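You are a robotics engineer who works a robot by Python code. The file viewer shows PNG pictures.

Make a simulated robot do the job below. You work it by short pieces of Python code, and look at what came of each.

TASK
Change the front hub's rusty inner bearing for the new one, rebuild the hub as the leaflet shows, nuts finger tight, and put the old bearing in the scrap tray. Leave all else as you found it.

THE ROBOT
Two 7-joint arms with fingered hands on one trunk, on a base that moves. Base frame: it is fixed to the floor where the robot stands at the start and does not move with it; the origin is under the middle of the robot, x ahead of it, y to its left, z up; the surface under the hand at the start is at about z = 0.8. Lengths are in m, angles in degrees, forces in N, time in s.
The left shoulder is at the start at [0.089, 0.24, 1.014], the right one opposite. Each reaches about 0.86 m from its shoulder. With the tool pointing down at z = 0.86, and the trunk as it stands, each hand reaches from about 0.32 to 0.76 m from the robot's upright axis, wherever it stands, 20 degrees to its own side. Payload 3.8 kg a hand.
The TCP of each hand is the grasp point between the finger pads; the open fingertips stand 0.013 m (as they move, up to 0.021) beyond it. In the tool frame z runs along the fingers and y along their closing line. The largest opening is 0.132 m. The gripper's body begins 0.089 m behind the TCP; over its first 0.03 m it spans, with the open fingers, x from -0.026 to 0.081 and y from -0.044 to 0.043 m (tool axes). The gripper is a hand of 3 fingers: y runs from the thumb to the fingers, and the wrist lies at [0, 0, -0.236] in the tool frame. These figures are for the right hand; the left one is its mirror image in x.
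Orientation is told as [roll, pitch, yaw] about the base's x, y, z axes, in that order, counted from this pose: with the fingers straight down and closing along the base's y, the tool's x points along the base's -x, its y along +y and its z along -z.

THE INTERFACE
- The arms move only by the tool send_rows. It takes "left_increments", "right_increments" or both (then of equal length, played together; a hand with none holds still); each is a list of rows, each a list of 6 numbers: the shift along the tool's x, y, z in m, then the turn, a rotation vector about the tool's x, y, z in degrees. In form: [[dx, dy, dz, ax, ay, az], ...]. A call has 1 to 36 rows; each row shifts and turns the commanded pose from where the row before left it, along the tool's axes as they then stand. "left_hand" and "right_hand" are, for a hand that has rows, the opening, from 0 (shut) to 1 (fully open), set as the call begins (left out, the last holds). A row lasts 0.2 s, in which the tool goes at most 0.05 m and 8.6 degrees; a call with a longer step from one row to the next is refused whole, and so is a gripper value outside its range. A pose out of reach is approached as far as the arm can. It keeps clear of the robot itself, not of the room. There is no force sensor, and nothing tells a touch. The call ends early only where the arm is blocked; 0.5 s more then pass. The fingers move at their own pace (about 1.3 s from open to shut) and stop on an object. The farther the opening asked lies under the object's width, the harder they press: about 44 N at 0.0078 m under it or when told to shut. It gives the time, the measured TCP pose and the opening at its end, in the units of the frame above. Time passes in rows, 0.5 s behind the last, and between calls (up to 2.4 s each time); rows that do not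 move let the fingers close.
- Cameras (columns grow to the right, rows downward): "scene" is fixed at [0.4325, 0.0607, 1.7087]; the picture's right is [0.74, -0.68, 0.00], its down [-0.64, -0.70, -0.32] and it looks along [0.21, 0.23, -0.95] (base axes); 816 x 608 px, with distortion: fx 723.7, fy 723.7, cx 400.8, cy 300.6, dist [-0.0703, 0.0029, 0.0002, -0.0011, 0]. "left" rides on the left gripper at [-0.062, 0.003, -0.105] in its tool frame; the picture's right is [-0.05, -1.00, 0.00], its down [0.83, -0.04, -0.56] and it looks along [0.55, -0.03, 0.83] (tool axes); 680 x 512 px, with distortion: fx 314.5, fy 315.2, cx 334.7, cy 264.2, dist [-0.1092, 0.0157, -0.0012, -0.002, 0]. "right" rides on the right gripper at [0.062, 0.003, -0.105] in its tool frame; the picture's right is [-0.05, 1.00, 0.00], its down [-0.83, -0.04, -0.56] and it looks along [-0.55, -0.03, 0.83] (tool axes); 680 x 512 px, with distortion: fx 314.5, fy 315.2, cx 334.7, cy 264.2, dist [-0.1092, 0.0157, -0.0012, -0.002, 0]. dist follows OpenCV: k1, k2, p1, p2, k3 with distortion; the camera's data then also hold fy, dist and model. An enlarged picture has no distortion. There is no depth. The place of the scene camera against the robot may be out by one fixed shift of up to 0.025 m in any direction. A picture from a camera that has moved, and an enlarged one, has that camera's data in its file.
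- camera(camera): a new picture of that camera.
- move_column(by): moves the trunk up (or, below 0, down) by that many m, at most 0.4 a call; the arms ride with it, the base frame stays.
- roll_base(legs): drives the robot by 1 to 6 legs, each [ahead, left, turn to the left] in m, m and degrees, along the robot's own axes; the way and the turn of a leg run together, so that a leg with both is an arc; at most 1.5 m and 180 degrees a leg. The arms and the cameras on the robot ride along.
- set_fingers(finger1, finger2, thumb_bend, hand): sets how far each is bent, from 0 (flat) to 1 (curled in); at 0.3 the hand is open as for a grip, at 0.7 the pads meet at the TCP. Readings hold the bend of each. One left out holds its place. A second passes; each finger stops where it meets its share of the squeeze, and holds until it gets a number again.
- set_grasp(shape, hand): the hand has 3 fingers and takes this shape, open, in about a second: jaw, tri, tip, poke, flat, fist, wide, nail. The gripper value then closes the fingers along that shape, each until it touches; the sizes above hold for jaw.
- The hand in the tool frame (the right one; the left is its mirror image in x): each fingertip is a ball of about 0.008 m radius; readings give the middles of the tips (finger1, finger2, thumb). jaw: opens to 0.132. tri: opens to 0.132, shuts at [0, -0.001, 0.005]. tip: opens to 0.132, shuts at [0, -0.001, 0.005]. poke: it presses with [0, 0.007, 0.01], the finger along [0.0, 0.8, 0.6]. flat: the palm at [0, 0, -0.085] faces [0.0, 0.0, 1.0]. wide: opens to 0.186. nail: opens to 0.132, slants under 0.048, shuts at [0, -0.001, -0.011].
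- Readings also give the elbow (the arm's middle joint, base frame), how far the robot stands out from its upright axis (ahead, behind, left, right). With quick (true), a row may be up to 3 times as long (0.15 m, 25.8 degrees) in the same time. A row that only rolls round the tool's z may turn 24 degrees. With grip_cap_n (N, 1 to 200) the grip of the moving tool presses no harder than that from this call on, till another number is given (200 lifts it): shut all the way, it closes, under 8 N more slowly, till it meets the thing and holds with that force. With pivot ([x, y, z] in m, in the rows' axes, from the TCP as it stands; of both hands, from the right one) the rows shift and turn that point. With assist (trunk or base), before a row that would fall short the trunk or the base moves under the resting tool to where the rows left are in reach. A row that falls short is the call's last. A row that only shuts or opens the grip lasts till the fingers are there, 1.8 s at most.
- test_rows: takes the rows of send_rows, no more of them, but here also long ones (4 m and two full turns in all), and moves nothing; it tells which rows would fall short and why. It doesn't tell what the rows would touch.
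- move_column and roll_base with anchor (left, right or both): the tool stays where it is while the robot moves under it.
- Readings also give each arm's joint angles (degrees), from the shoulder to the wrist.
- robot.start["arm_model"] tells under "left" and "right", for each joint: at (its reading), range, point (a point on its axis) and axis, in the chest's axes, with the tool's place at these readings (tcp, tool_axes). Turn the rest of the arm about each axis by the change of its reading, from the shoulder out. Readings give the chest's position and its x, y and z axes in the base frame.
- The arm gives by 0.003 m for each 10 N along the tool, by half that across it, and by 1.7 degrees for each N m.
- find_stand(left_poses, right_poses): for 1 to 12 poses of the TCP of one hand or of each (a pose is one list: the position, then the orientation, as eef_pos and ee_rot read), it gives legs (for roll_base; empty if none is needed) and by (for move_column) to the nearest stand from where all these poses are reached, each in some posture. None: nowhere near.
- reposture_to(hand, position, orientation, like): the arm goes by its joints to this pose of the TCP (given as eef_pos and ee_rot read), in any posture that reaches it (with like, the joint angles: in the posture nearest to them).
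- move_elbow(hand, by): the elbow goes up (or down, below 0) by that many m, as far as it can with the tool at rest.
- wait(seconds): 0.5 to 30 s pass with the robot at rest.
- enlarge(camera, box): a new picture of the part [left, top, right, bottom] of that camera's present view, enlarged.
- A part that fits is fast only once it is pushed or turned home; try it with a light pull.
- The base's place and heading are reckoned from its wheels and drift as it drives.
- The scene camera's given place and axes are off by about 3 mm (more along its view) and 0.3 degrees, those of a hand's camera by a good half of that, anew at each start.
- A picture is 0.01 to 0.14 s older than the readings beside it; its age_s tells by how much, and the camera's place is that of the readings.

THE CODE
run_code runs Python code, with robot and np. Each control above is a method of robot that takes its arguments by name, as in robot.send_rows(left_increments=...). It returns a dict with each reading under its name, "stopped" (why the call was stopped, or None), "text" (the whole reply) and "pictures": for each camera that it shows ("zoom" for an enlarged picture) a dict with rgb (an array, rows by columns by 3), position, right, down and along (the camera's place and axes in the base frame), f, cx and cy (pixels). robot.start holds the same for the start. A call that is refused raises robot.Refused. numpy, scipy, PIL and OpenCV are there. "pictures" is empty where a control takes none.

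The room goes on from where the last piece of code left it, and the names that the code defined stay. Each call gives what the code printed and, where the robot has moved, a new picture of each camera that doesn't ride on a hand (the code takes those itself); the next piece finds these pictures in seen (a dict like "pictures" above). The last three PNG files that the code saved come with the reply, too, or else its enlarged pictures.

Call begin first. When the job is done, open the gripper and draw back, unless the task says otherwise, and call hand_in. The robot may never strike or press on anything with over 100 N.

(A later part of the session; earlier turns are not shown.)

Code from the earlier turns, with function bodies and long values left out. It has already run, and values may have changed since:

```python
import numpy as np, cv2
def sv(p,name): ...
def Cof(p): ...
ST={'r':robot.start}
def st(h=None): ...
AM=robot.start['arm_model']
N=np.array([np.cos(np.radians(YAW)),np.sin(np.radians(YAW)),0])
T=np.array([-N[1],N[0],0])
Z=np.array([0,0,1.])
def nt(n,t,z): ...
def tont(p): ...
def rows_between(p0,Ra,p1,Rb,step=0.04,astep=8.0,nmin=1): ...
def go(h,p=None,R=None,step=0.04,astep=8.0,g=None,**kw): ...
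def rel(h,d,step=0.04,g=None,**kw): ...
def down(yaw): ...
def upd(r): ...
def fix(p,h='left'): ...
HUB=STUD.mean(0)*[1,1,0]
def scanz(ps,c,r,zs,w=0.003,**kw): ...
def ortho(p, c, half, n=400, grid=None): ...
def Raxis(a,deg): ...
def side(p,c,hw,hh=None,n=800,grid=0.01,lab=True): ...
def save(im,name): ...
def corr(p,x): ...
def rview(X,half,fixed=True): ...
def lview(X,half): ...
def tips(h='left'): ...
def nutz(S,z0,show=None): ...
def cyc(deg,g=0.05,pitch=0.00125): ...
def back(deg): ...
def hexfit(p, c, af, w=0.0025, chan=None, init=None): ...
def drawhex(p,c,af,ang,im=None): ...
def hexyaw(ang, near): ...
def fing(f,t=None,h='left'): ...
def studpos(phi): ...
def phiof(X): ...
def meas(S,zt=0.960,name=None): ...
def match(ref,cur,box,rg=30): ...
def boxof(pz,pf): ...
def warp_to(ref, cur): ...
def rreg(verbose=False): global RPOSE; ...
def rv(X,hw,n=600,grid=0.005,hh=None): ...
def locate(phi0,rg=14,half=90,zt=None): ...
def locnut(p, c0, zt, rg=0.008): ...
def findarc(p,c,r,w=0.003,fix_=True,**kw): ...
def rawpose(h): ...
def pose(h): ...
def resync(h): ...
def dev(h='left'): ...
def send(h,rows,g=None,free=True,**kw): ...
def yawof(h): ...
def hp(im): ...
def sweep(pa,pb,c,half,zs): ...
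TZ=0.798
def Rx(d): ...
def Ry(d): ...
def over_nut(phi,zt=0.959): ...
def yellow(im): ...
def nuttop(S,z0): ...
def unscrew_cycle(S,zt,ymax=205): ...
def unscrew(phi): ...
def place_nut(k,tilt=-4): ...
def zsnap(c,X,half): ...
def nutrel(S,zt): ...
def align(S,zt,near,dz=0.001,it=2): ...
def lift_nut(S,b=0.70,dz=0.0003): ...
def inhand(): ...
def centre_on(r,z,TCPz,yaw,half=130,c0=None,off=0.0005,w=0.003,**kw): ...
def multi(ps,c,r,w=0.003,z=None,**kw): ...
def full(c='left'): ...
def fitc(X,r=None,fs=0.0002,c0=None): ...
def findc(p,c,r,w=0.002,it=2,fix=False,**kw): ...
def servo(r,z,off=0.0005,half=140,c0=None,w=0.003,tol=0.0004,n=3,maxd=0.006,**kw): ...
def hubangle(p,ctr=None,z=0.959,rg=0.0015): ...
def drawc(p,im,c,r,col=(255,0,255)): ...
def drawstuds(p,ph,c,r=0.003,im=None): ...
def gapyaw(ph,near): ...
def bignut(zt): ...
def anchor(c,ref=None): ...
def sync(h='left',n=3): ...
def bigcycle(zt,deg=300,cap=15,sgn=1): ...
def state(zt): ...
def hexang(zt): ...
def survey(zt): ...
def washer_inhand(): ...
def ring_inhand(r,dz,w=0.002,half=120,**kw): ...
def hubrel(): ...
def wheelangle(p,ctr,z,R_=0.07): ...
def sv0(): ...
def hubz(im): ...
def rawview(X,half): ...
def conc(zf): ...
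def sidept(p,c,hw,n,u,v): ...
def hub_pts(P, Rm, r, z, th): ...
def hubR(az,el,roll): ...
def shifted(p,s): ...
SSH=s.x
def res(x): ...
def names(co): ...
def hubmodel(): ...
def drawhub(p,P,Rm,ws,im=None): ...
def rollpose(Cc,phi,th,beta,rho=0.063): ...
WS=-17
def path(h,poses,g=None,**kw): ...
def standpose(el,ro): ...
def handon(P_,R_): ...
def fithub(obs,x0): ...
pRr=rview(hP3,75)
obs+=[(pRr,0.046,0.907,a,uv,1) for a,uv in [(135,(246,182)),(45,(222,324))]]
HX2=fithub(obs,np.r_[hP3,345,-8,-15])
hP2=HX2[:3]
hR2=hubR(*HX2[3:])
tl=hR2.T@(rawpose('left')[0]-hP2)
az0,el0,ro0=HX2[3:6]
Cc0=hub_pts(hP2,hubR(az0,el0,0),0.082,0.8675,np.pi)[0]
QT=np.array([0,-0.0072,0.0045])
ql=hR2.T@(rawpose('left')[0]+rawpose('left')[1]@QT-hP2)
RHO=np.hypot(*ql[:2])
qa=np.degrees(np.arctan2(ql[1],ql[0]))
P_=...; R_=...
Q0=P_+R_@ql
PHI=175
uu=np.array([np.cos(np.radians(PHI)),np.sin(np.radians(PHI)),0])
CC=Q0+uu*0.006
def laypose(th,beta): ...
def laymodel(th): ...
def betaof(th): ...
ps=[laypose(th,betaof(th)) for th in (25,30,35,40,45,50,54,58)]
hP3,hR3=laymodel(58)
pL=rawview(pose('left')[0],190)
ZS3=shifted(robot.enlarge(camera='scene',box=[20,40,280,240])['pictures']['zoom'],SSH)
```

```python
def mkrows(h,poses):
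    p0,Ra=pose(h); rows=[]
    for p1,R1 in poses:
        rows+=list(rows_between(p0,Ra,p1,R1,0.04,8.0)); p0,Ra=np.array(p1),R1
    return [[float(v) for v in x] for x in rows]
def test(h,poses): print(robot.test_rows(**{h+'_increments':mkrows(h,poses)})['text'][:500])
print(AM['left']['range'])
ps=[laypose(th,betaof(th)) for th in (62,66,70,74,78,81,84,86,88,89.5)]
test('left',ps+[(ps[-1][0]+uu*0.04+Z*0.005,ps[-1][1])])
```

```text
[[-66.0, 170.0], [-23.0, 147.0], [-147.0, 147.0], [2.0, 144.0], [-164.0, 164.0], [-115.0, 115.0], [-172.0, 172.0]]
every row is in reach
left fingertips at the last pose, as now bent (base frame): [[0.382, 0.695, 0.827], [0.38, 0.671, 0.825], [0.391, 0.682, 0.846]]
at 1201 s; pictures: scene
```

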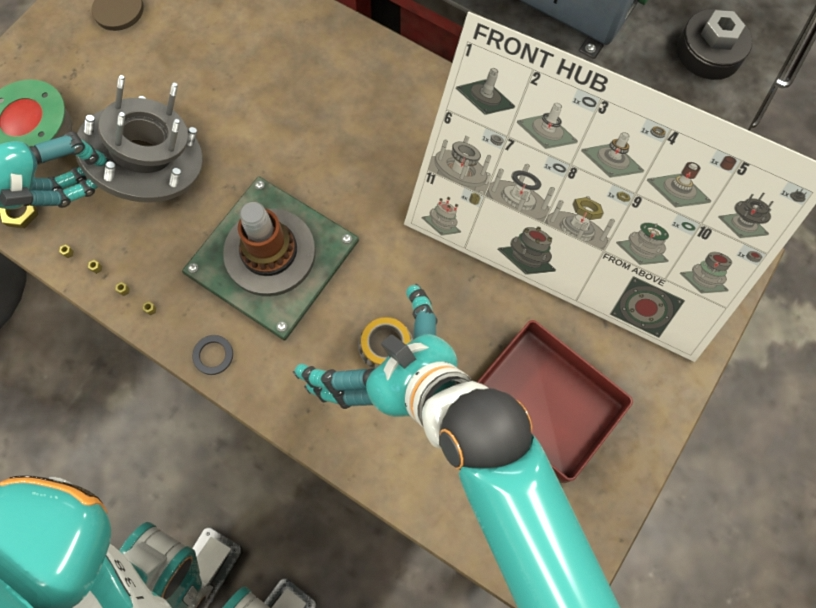

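```python
path('left',ps[:6],free=False); print(dev(),ST['bad']); tips(); st('left')
hP3,hR3=laymodel(81)
pL=rawview(pose('left')[0],190); save(drawhub(pL,hP3,hR3,WS),'a.png')
save(rv(nt(0.58,0.54,0.85),0.12,1000,None),'c.png')
```

```text
[ 0.0005 -0.0003 -0.0008] False
w 0.0063 [0.69, 0.68, 0.66] [[-0.0119, 0.0098, 0.0056], [0.0116, 0.0101, 0.0071], [-0.0001, -0.0134, 0.0016]]
left [0.4271 0.6789 0.8457] [-54.0, 0.0, 84.9] w 0.0063 q [10.1, 84.5, -34.8, 117.7, -165.9, 18.2, 62.7] t 1202.5
at 1203 s; pictures: scene, a.png, c.png
```

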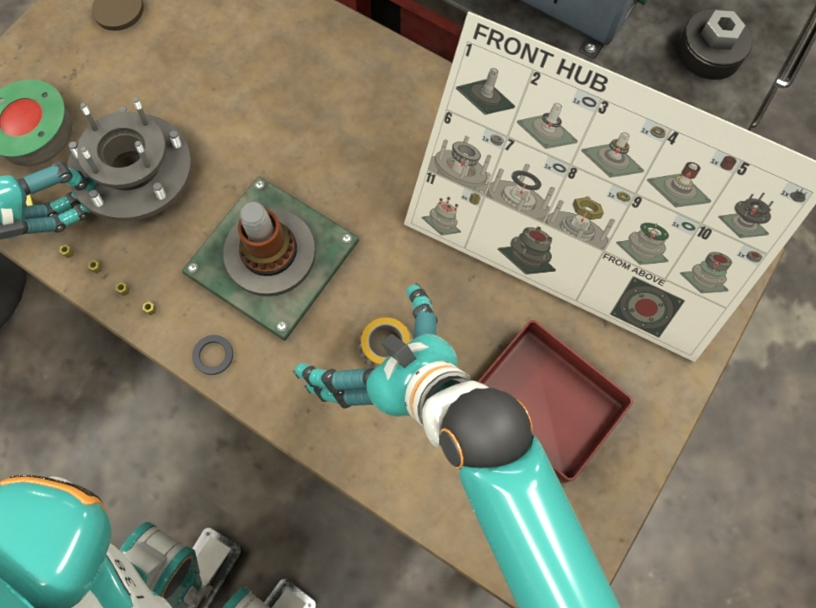

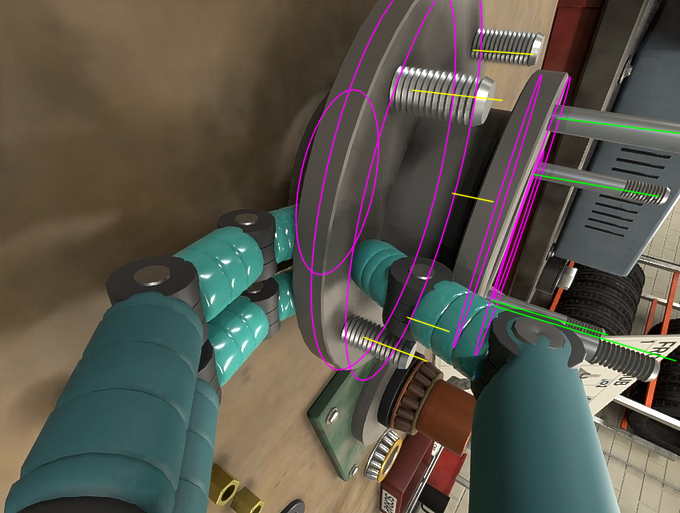

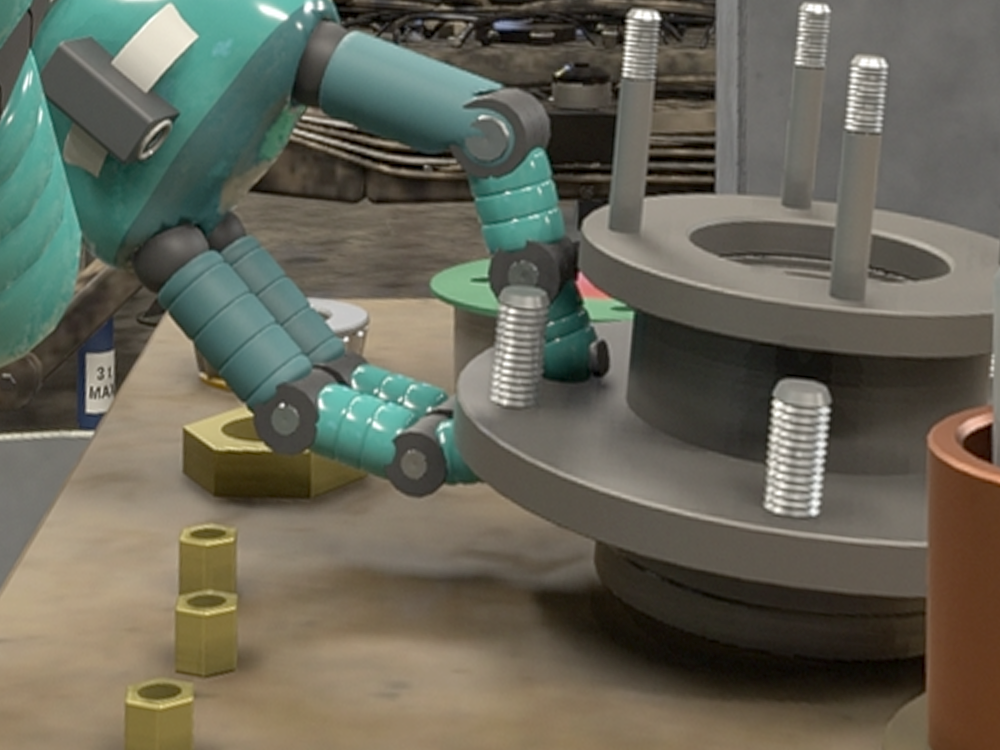

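```python
rel('left',uu*0.005-Z*0.010,step=0.002,free=False,g=0.0,grip_cap_n=8); print(dev()); tips()
a1=rv(nt(0.58,0.54,0.85),0.12,800,None)
upd(robot.set_fingers(finger1=0.645,finger2=0.645,thumb_bend=0.655,hand='left')); print(dev()); tips()
a2=rv(nt(0.58,0.54,0.85),0.12,800,None); save(np.vstack([a1,a2]),'c.png')
pL=rawview(pose('left')[0],190); sv(pL,'a.png')
```

```text
[0.0005 0.0009 0.0017]
w 0.007 [0.66, 0.66, 0.66] [[-0.0118, 0.0124, 0.0069], [0.0123, 0.012, 0.007], [0.0003, -0.0119, 0.0023]]
[-0.0012  0.0002  0.0012]
w 0.02 [0.64, 0.64, 0.65] [[-0.0124, 0.0167, 0.007], [0.0119, 0.0165, 0.0074], [0.0005, -0.0158, 0.0046]]
at 1205 s; pictures: scene, c.png, a.png
```

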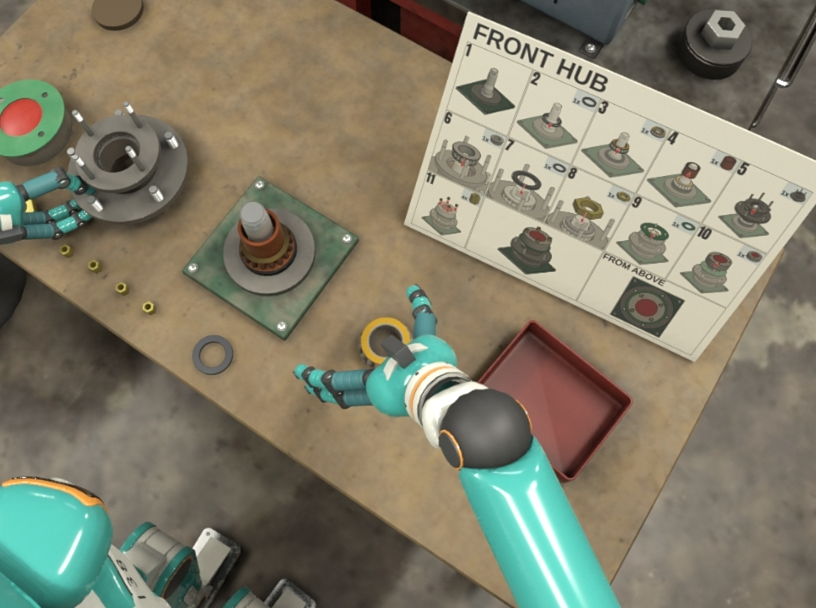

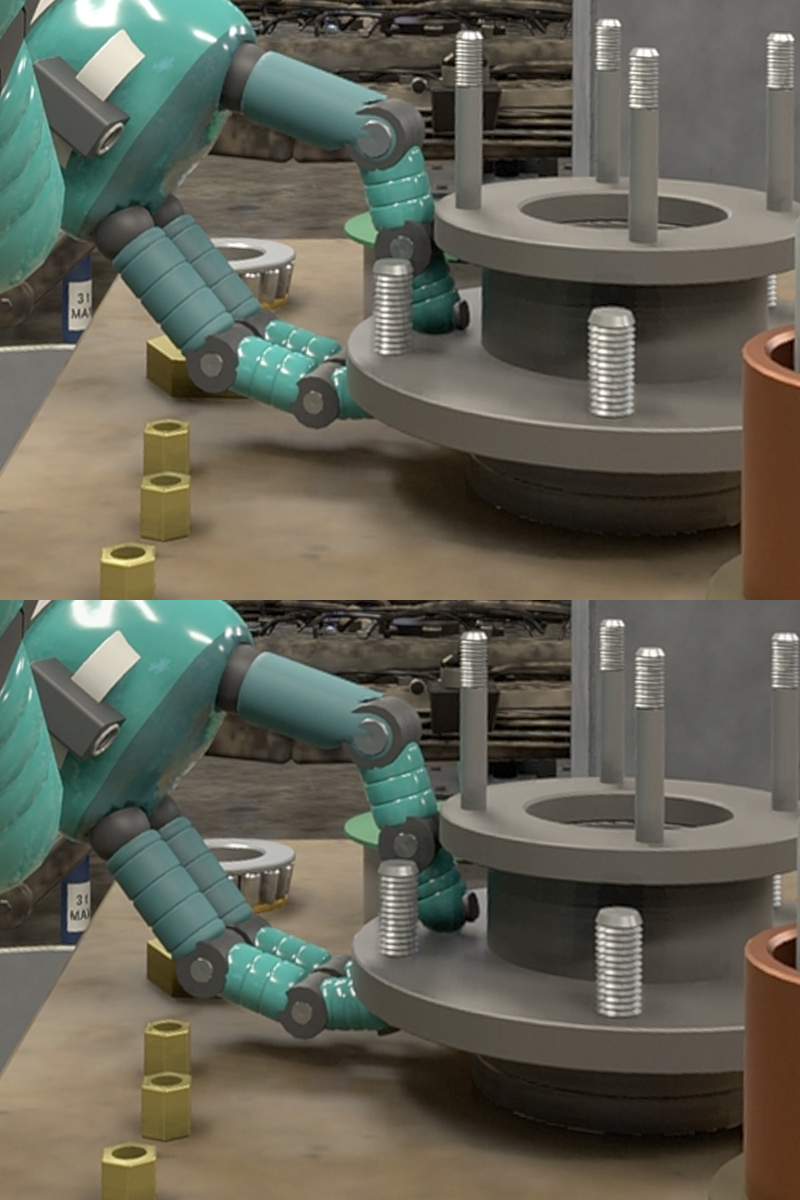

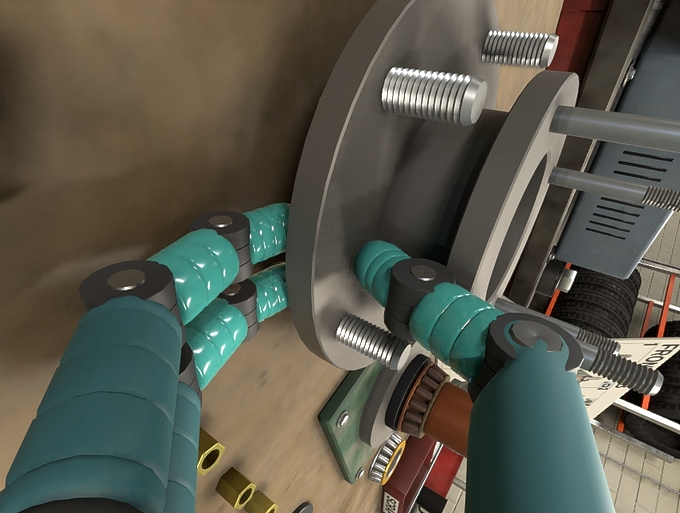

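```python
wd=N*np.cos(np.radians(152))+T*np.sin(np.radians(152))
rel('left',wd*0.026+Z*0.002,step=0.005,free=False); print(dev())
p_,R_=rawpose('left'); print([tont(p_+R_@np.array(x)) for x in ST['r']['left_fingertips']])
save(rv(nt(0.58,0.54,0.85),0.12,1000,None),'c.png')
pL=rawview(pose('left')[0],190); sv(pL,'a.png')
```

```text
[ 0.0016 -0.0005 -0.0008]
[array([0.5573, 0.5734, 0.8197]), array([0.5504, 0.5509, 0.819 ]), array([0.5774, 0.5554, 0.8544])]
at 1207 s; pictures: scene, c.png, a.png
```

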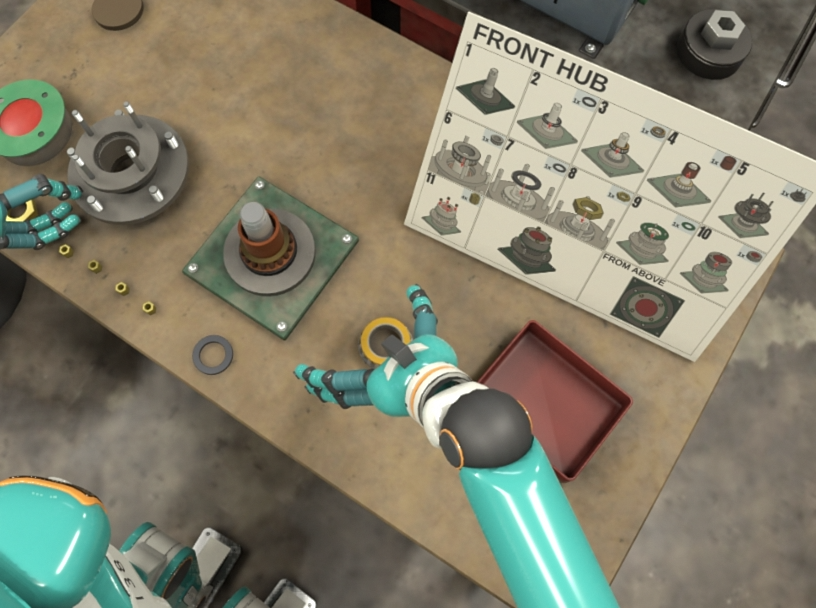

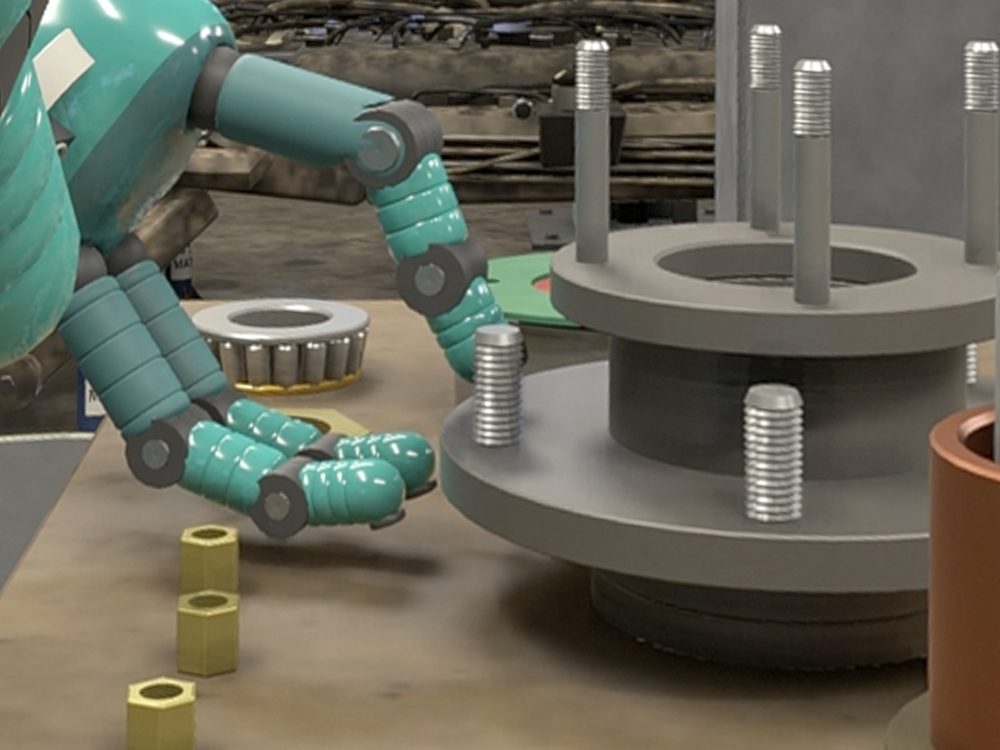

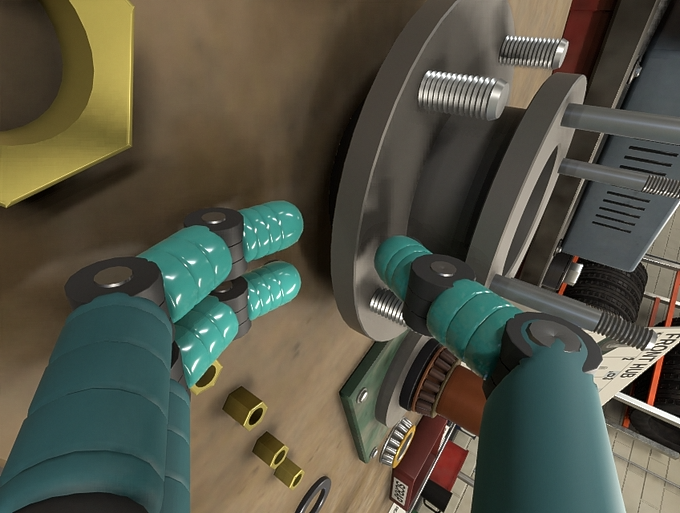

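```python
p_,R_=pose('left')
ps=[(p_+wd*0.004+Z*0.012,R_),(p_+wd*0.01+Z*0.04,R_),(p_+wd*0.01+Z*0.08,Raxis(np.cross(Z,uu),40)@down(85)),(nt(0.60,0.50,1.01),Raxis(np.cross(Z,uu),15)@down(70)),(np.r_[HUB[:2],1.02],down(40))]
test('left',ps)
ST['bad']=False
go('left',*ps[0],step=0.006); 
for x in ps[1:]:
    go('left',*x,step=0.025,astep=6)
    if ST['bad']: break
st('left'); print(ST['bad'])
```

```text
every row is in reach
left fingertips at the last pose, as now bent (base frame): [[0.554, 0.478, 1.016], [0.535, 0.463, 1.015], [0.571, 0.438, 1.016]]
left [0.5559 0.4557 1.0203] [0.0, -0.3, 40.1] w 0.0281 q [91.4, 42.0, -59.9, 80.5, -92.0, 101.3, -7.6] t 1213.7
False
at 1214 s; pictures: scene
```

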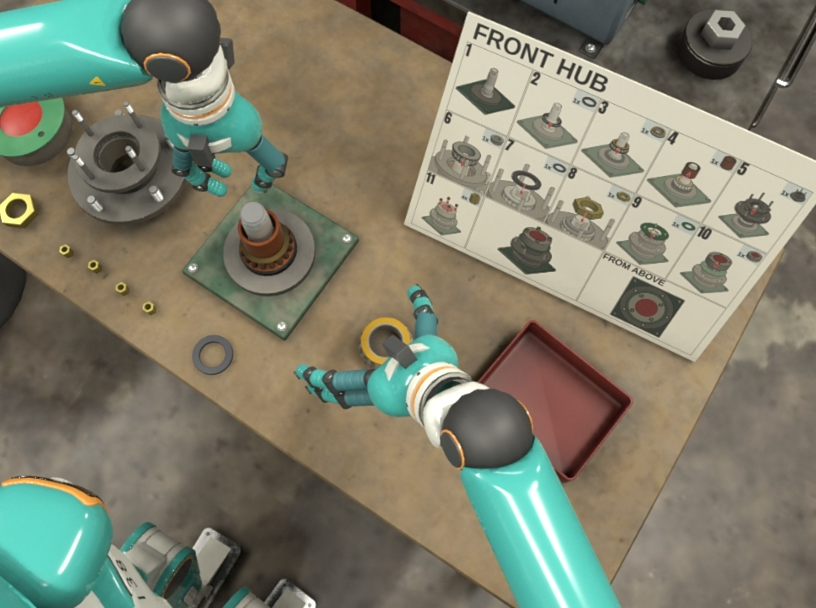

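```python
upd(robot.set_grasp(shape='jaw',hand='left')); send('left',[[0]*6],g=0.7,grip_cap_n=20)
upd(robot.move_elbow(hand='left',by=0.1)); sync('left'); st('left')
STACKREF=rv(HUB+Z*0.87,0.09,1200,None); save(rv(HUB+Z*0.87,0.09,1200,0.005),'a.png')
p=lview(HUB+Z*0.87,110); sv(p,'b.png')
```

```text
left [0.5556 0.4553 1.0193] [-0.1, 0.0, 40.0] w 0.0949 q [111.5, 46.5, -94.1, 80.5, -69.0, 80.3, -11.3] t 1217.9
at 1218 s; pictures: scene, a.png, b.png
```

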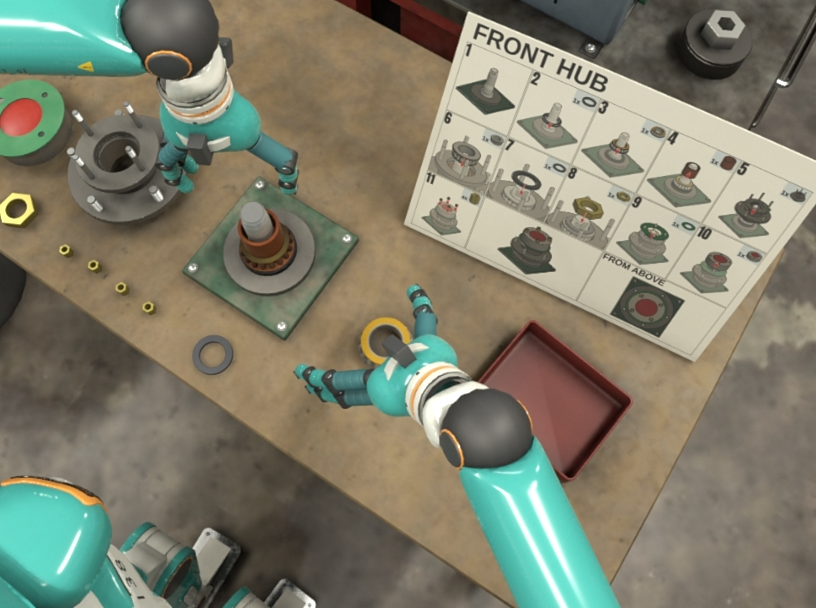

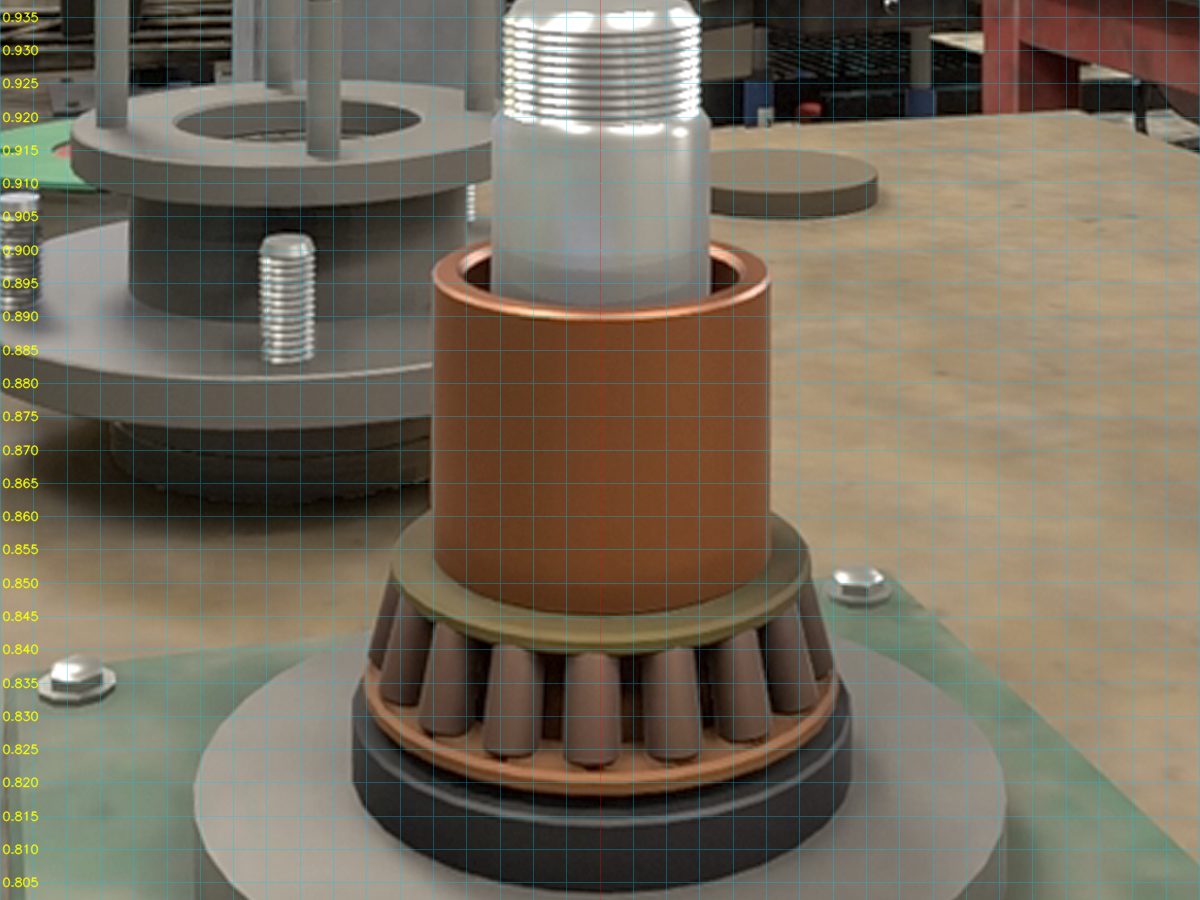

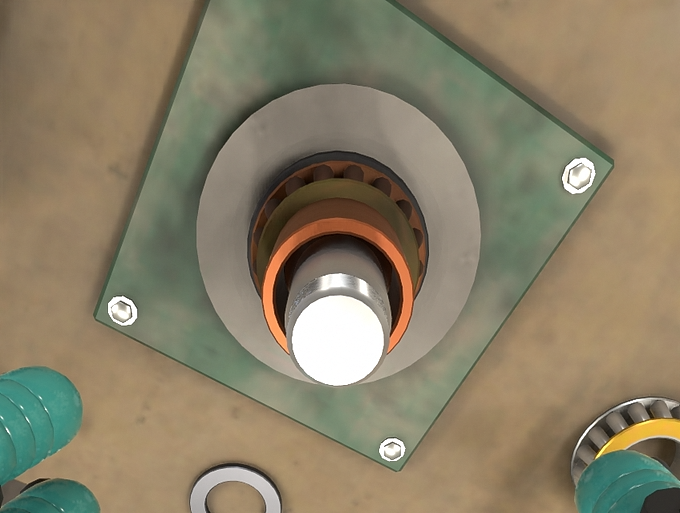

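```python
ST['bad']=False
go('left',np.r_[HUB[:2],0.97],down(105),step=0.02,g=0.58); sync('left')
go('left',np.r_[HUB[:2],0.93],down(105),step=0.02)
go('left',np.r_[HUB[:2],0.884],down(105),step=0.012)
a1=rv(HUB+Z*0.88,0.09,700,None)
send('left',[[0]*6],g=0.2,grip_cap_n=25,free=False); tips(); print(dev())
a2=rv(HUB+Z*0.88,0.09,700,None); save(np.hstack([a1,a2]),'a.png')
for k in range(4):
    rel('left',[0,0,0.003],free=False); print(dev())
save(rv(HUB+Z*0.88,0.09,900,0.005),'b.png')
```

```text
w 0.0415 [0.57, 0.58, 0.57] [[-0.0125, 0.029, 0.0046], [0.0114, 0.0276, 0.0053], [-0.0001, -0.0294, 0.0036]]
[ 0.     -0.0002 -0.0013]
[ 0.0007  0.0008 -0.0005]
[-0.0001 -0.0006 -0.0015]
[ 0.0004 -0.0004  0.0011]
[-0.0003 -0.0001 -0.0002]
at 1227 s; pictures: scene, a.png, b.png
```

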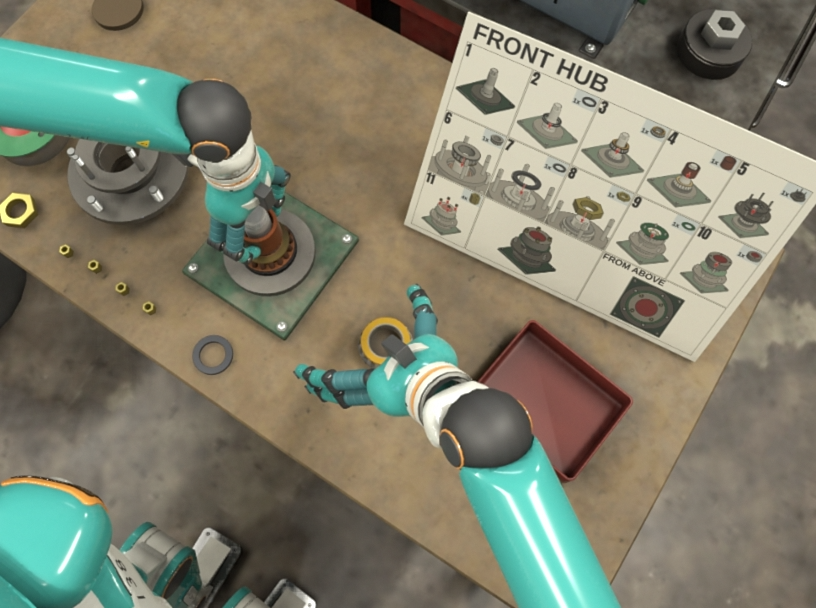

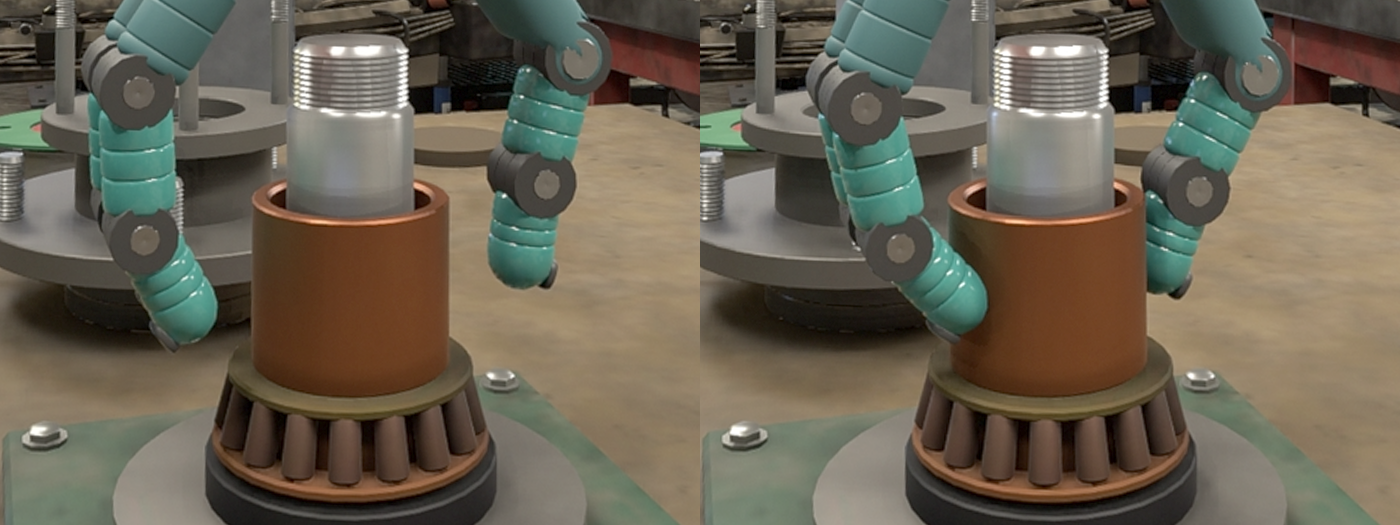

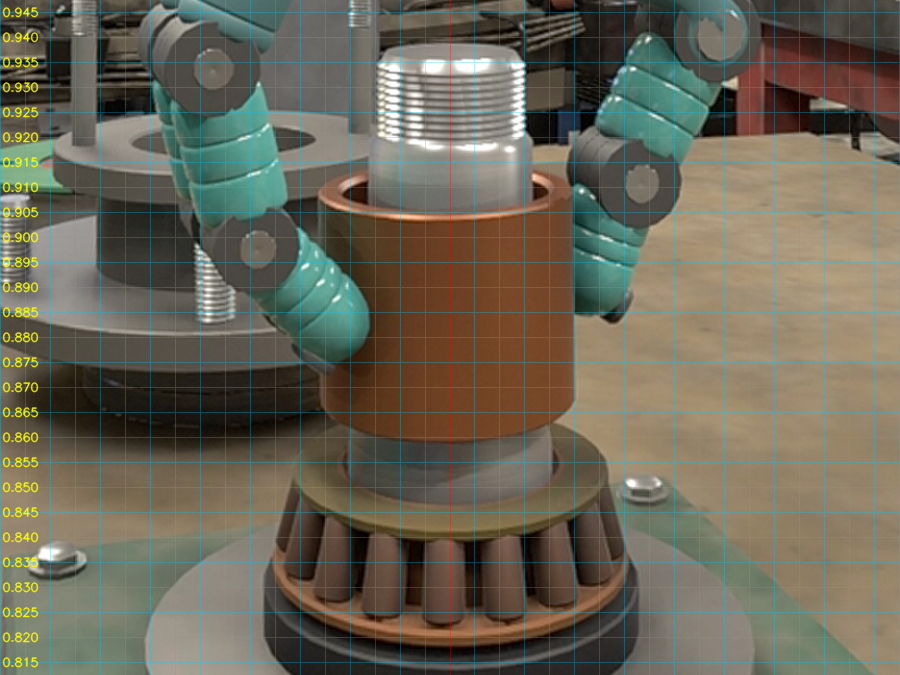

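```python
go('left',np.r_[HUB[:2],0.94],step=0.01,free=False); print(dev())
go('left',np.r_[HUB[:2],0.985],step=0.015,free=False); print(dev())
a1=rv(HUB+Z*0.93,0.10,700,None)
SP=nt(0.777,0.412,0.985)
go('left',nt(0.74,0.38,0.985),step=0.02); go('left',np.r_[SP[:2],0.90],step=0.02); go('left',np.r_[SP[:2],0.835],step=0.015); st('left'); print(ST['bad'])
a2=rv(np.r_[SP[:2],0.83],0.08,700,0.005); save(np.hstack([a1,a2]),'a.png')
```

```text
[ 0.0017  0.0002 -0.0002]
[ 0.0018  0.0008 -0.0004]
!! left hand out of reach, approached as far as the arm can: row 5 (row 5: the arm is stretched; short by 0.013 m and 0.0 degrees)
left [0.6442 0.597  0.8493] [-0.1, 0.1, 104.9] w 0.0416 q [90.0, 20.3, -98.9, 10.1, -65.0, 77.7, 6.4] t 1233.9
True
at 1234 s; pictures: scene, a.png
```

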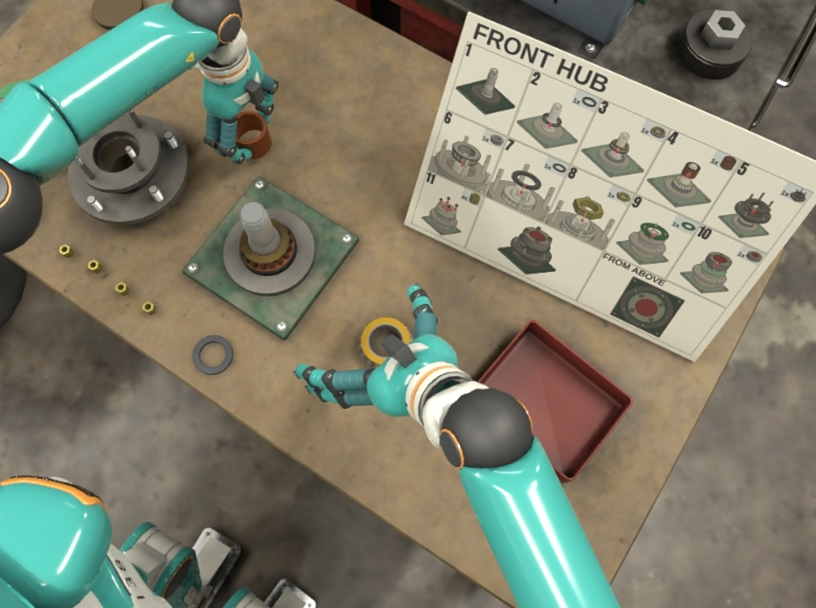

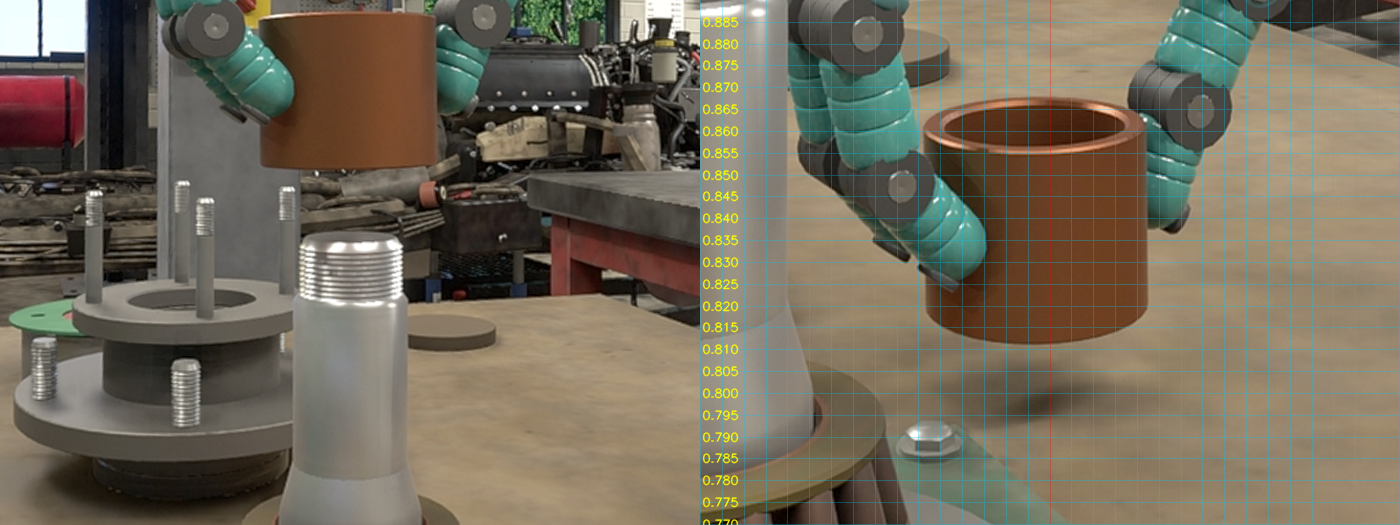

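```python
ST['bad']=False
SP=nt(0.755,0.428,0.85)
test('left',[(SP,down(140)),(np.r_[SP[:2],0.823],down(140))])
go('left',nt(0.765,0.418,0.855),down(140),step=0.02); go('left',SP,down(140),step=0.01); sync('left'); go('left',np.r_[SP[:2],0.834],down(140),step=0.008); st('left'); print(ST['bad'])
a1=rv(np.r_[SP[:2],0.83],0.08,700,0.005); p=lview(np.r_[SP[:2],0.82],150); save(a1,'a.png'); sv(p,'b.png')
```

```text
every row is in reach
left fingertips at the last pose, as now bent (base frame): [[0.592, 0.592, 0.817], [0.611, 0.577, 0.817], [0.638, 0.628, 0.818]]
left [0.6206 0.6078 0.834 ] [0.1, 0.0, 140.2] w 0.0416 q [91.0, 33.9, -102.5, 37.3, -65.9, 69.7, 53.4] t 1238.0
False
at 1238 s; pictures: scene, a.png, b.png
```

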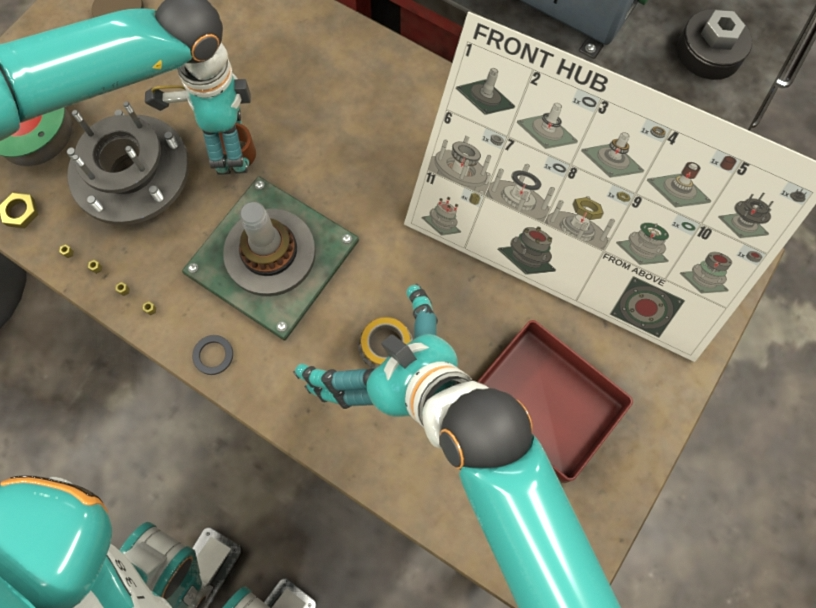

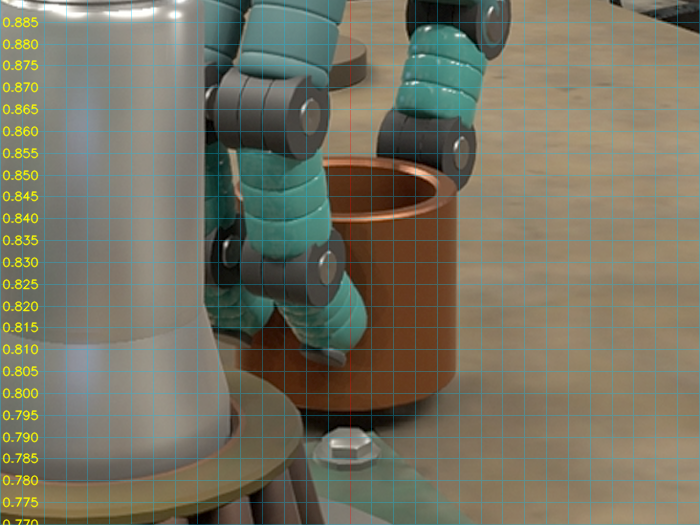

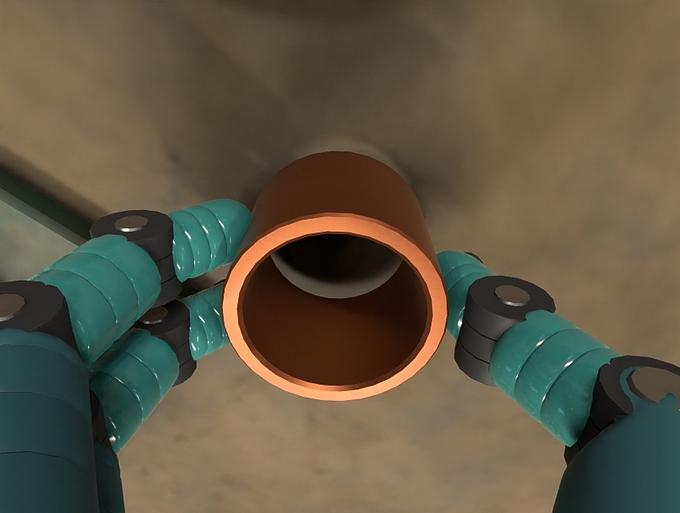

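```python
go('left',np.r_[SP[:2],0.8268],step=0.003,free=False); print(dev())
send('left',[[0]*6],g=0.52,free=False); print(dev())
SPP=pose('left')[0].copy(); SPP[2]=TZ
p=lview(np.r_[SP[:2],0.82],150); sv(p,'b.png')
go('left',np.r_[SP[:2],0.87],step=0.012); go('left',np.r_[SP[:2],0.98],step=0.03)
go('left',np.r_[HUB[:2],0.98],down(105),step=0.025,g=0.72); sync('left'); st('left')
save(rv(HUB+Z*0.87,0.09,1200,0.005),'a.png')
```

```text
[ 0.0004  0.0004 -0.0004]
[ 0.0003  0.0003 -0.0006]
left [0.5545 0.4561 0.9801] [0.0, -0.1, 105.0] w 0.0943 q [111.3, 45.1, -100.1, 81.6, -68.3, 74.0, 53.5] t 1245.1
at 1245 s; pictures: scene, b.png, a.png
```

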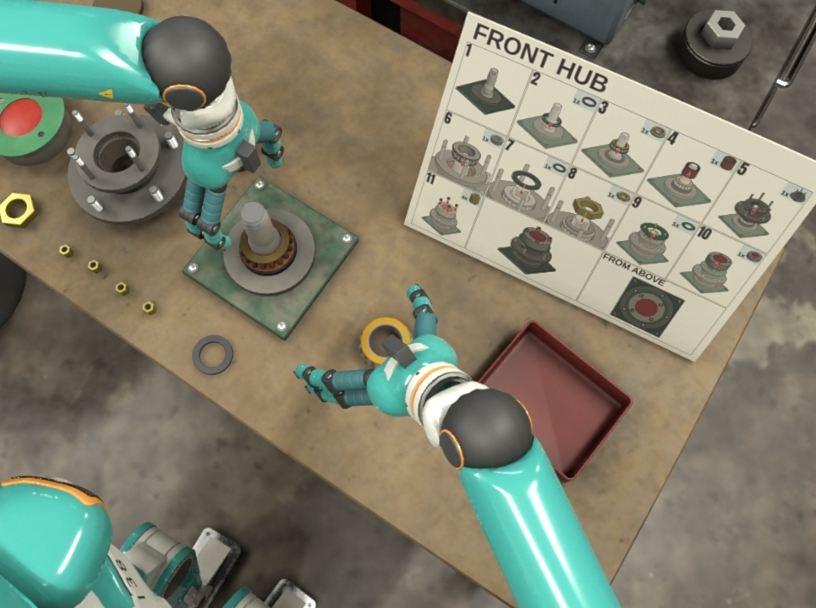

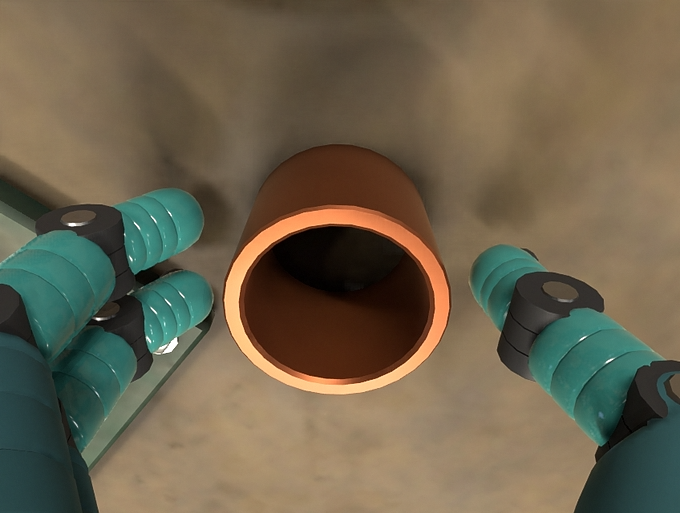

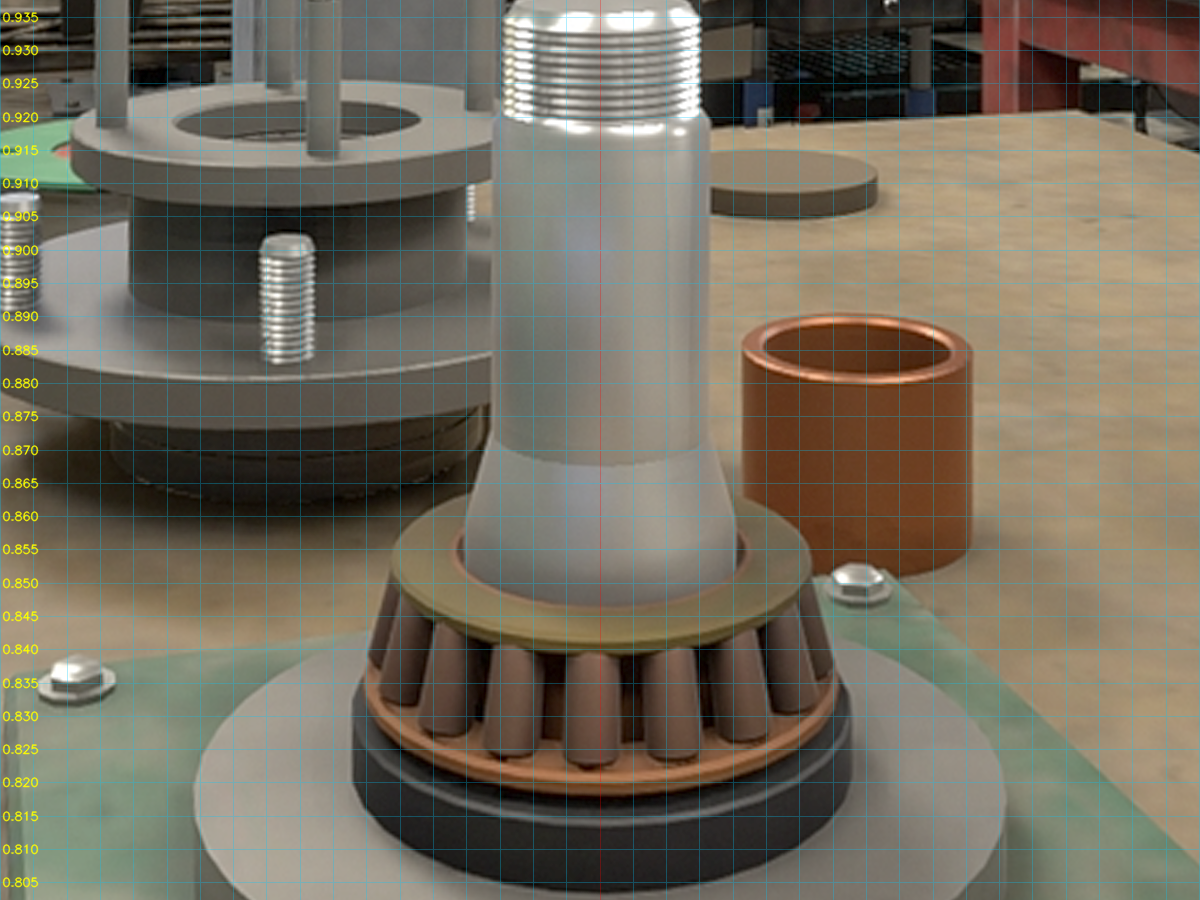

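```python
OLDREF=rv(HUB+Z*0.87,0.09,1200,None)
go('left',np.r_[HUB[:2],0.90],down(105),step=0.02); go('left',np.r_[HUB[:2],0.862],down(105),step=0.012); print(dev())
go('left',np.r_[HUB[:2],0.8535],down(105),step=0.004,free=False); print(dev())
save(rv(HUB+Z*0.89,0.10,1100,0.005),'a.png')
```

```text
[ 0.0007 -0.0004  0.0001]
[ 0.0006  0.0017 -0.001 ]
at 1249 s; pictures: scene, a.png
```

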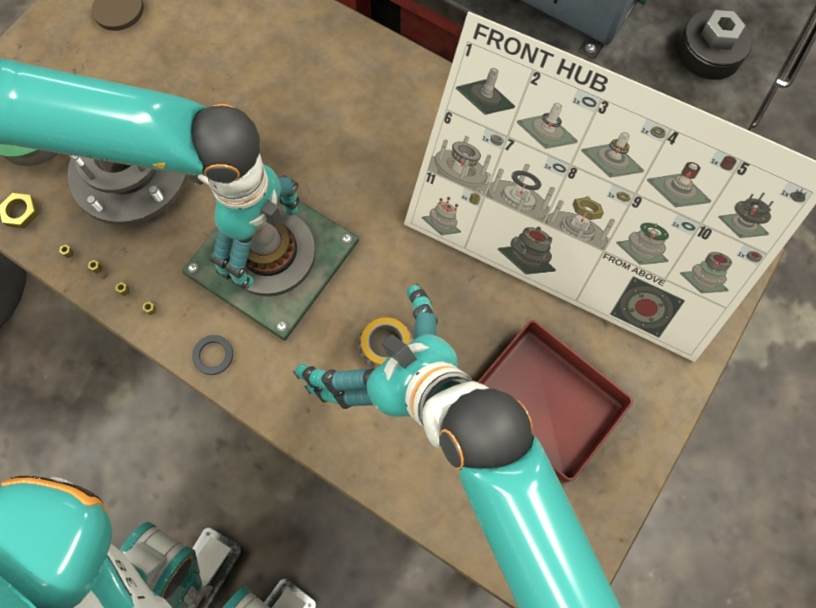

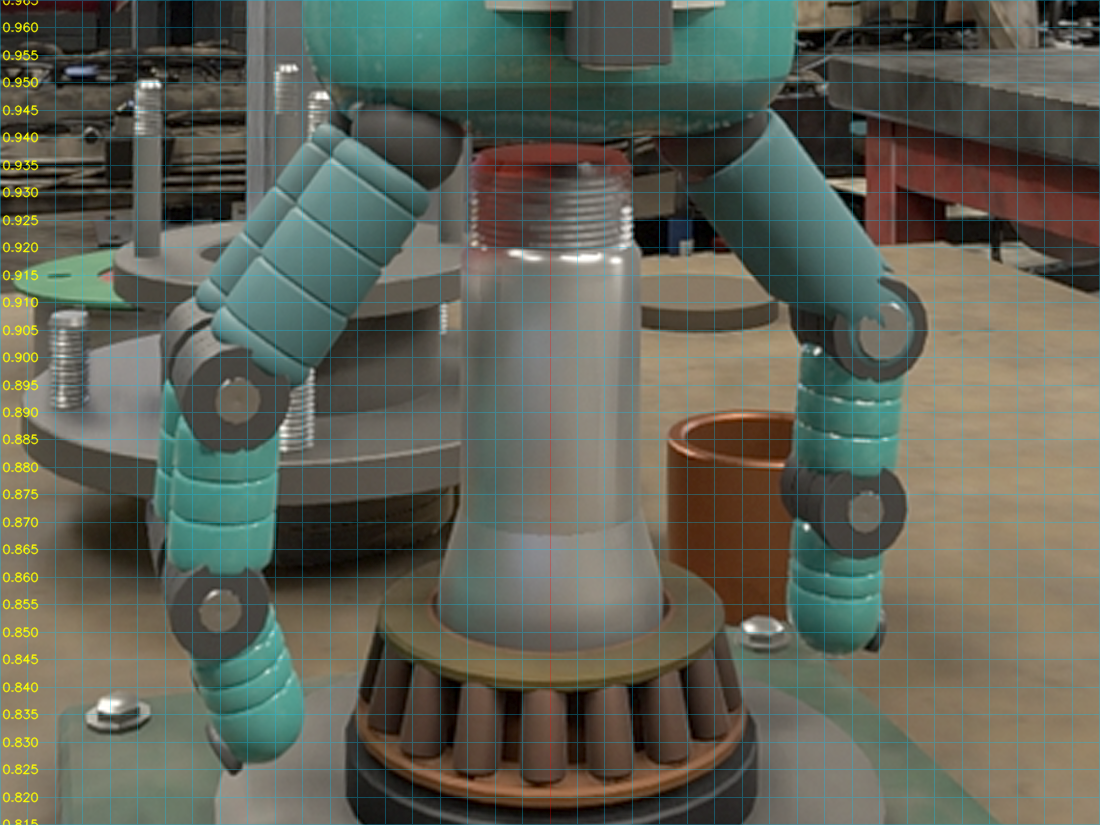

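```python
rel('left',[0,0,-0.0012],free=False); print(dev())
send('left',[[0]*6],g=0.3,grip_cap_n=20,free=False); tips(); print(dev())
ims=[rv(HUB+Z*0.85,0.07,700,None)]
for k in range(5):
    rel('left',[0,0,0.003],free=False); print(dev(),ST['r']['left_grip_width'])
    if k in (1,3,4): ims.append(rv(HUB+Z*0.85,0.07,700,None))
save(np.vstack([np.hstack(ims[:2]),np.hstack(ims[2:])]),'a.png')
```

```text
[-0.001  -0.0003 -0.0001]
w 0.0586 [0.53, 0.53, 0.51] [[-0.0115, 0.0359, 0.0048], [0.0122, 0.0361, 0.0054], [-0.0002, -0.0404, 0.004]]
[-0.0004 -0.0009 -0.0007]
[-0.0009  0.0002 -0.0022] 0.0585
[-0.0001  0.0006 -0.0017] 0.0584
[-0.0006  0.0009 -0.0028] 0.0581
[ 0.0001  0.     -0.0025] 0.0581
[-0.0007  0.0003 -0.0033] 0.0578
at 1254 s; pictures: scene, a.png
```

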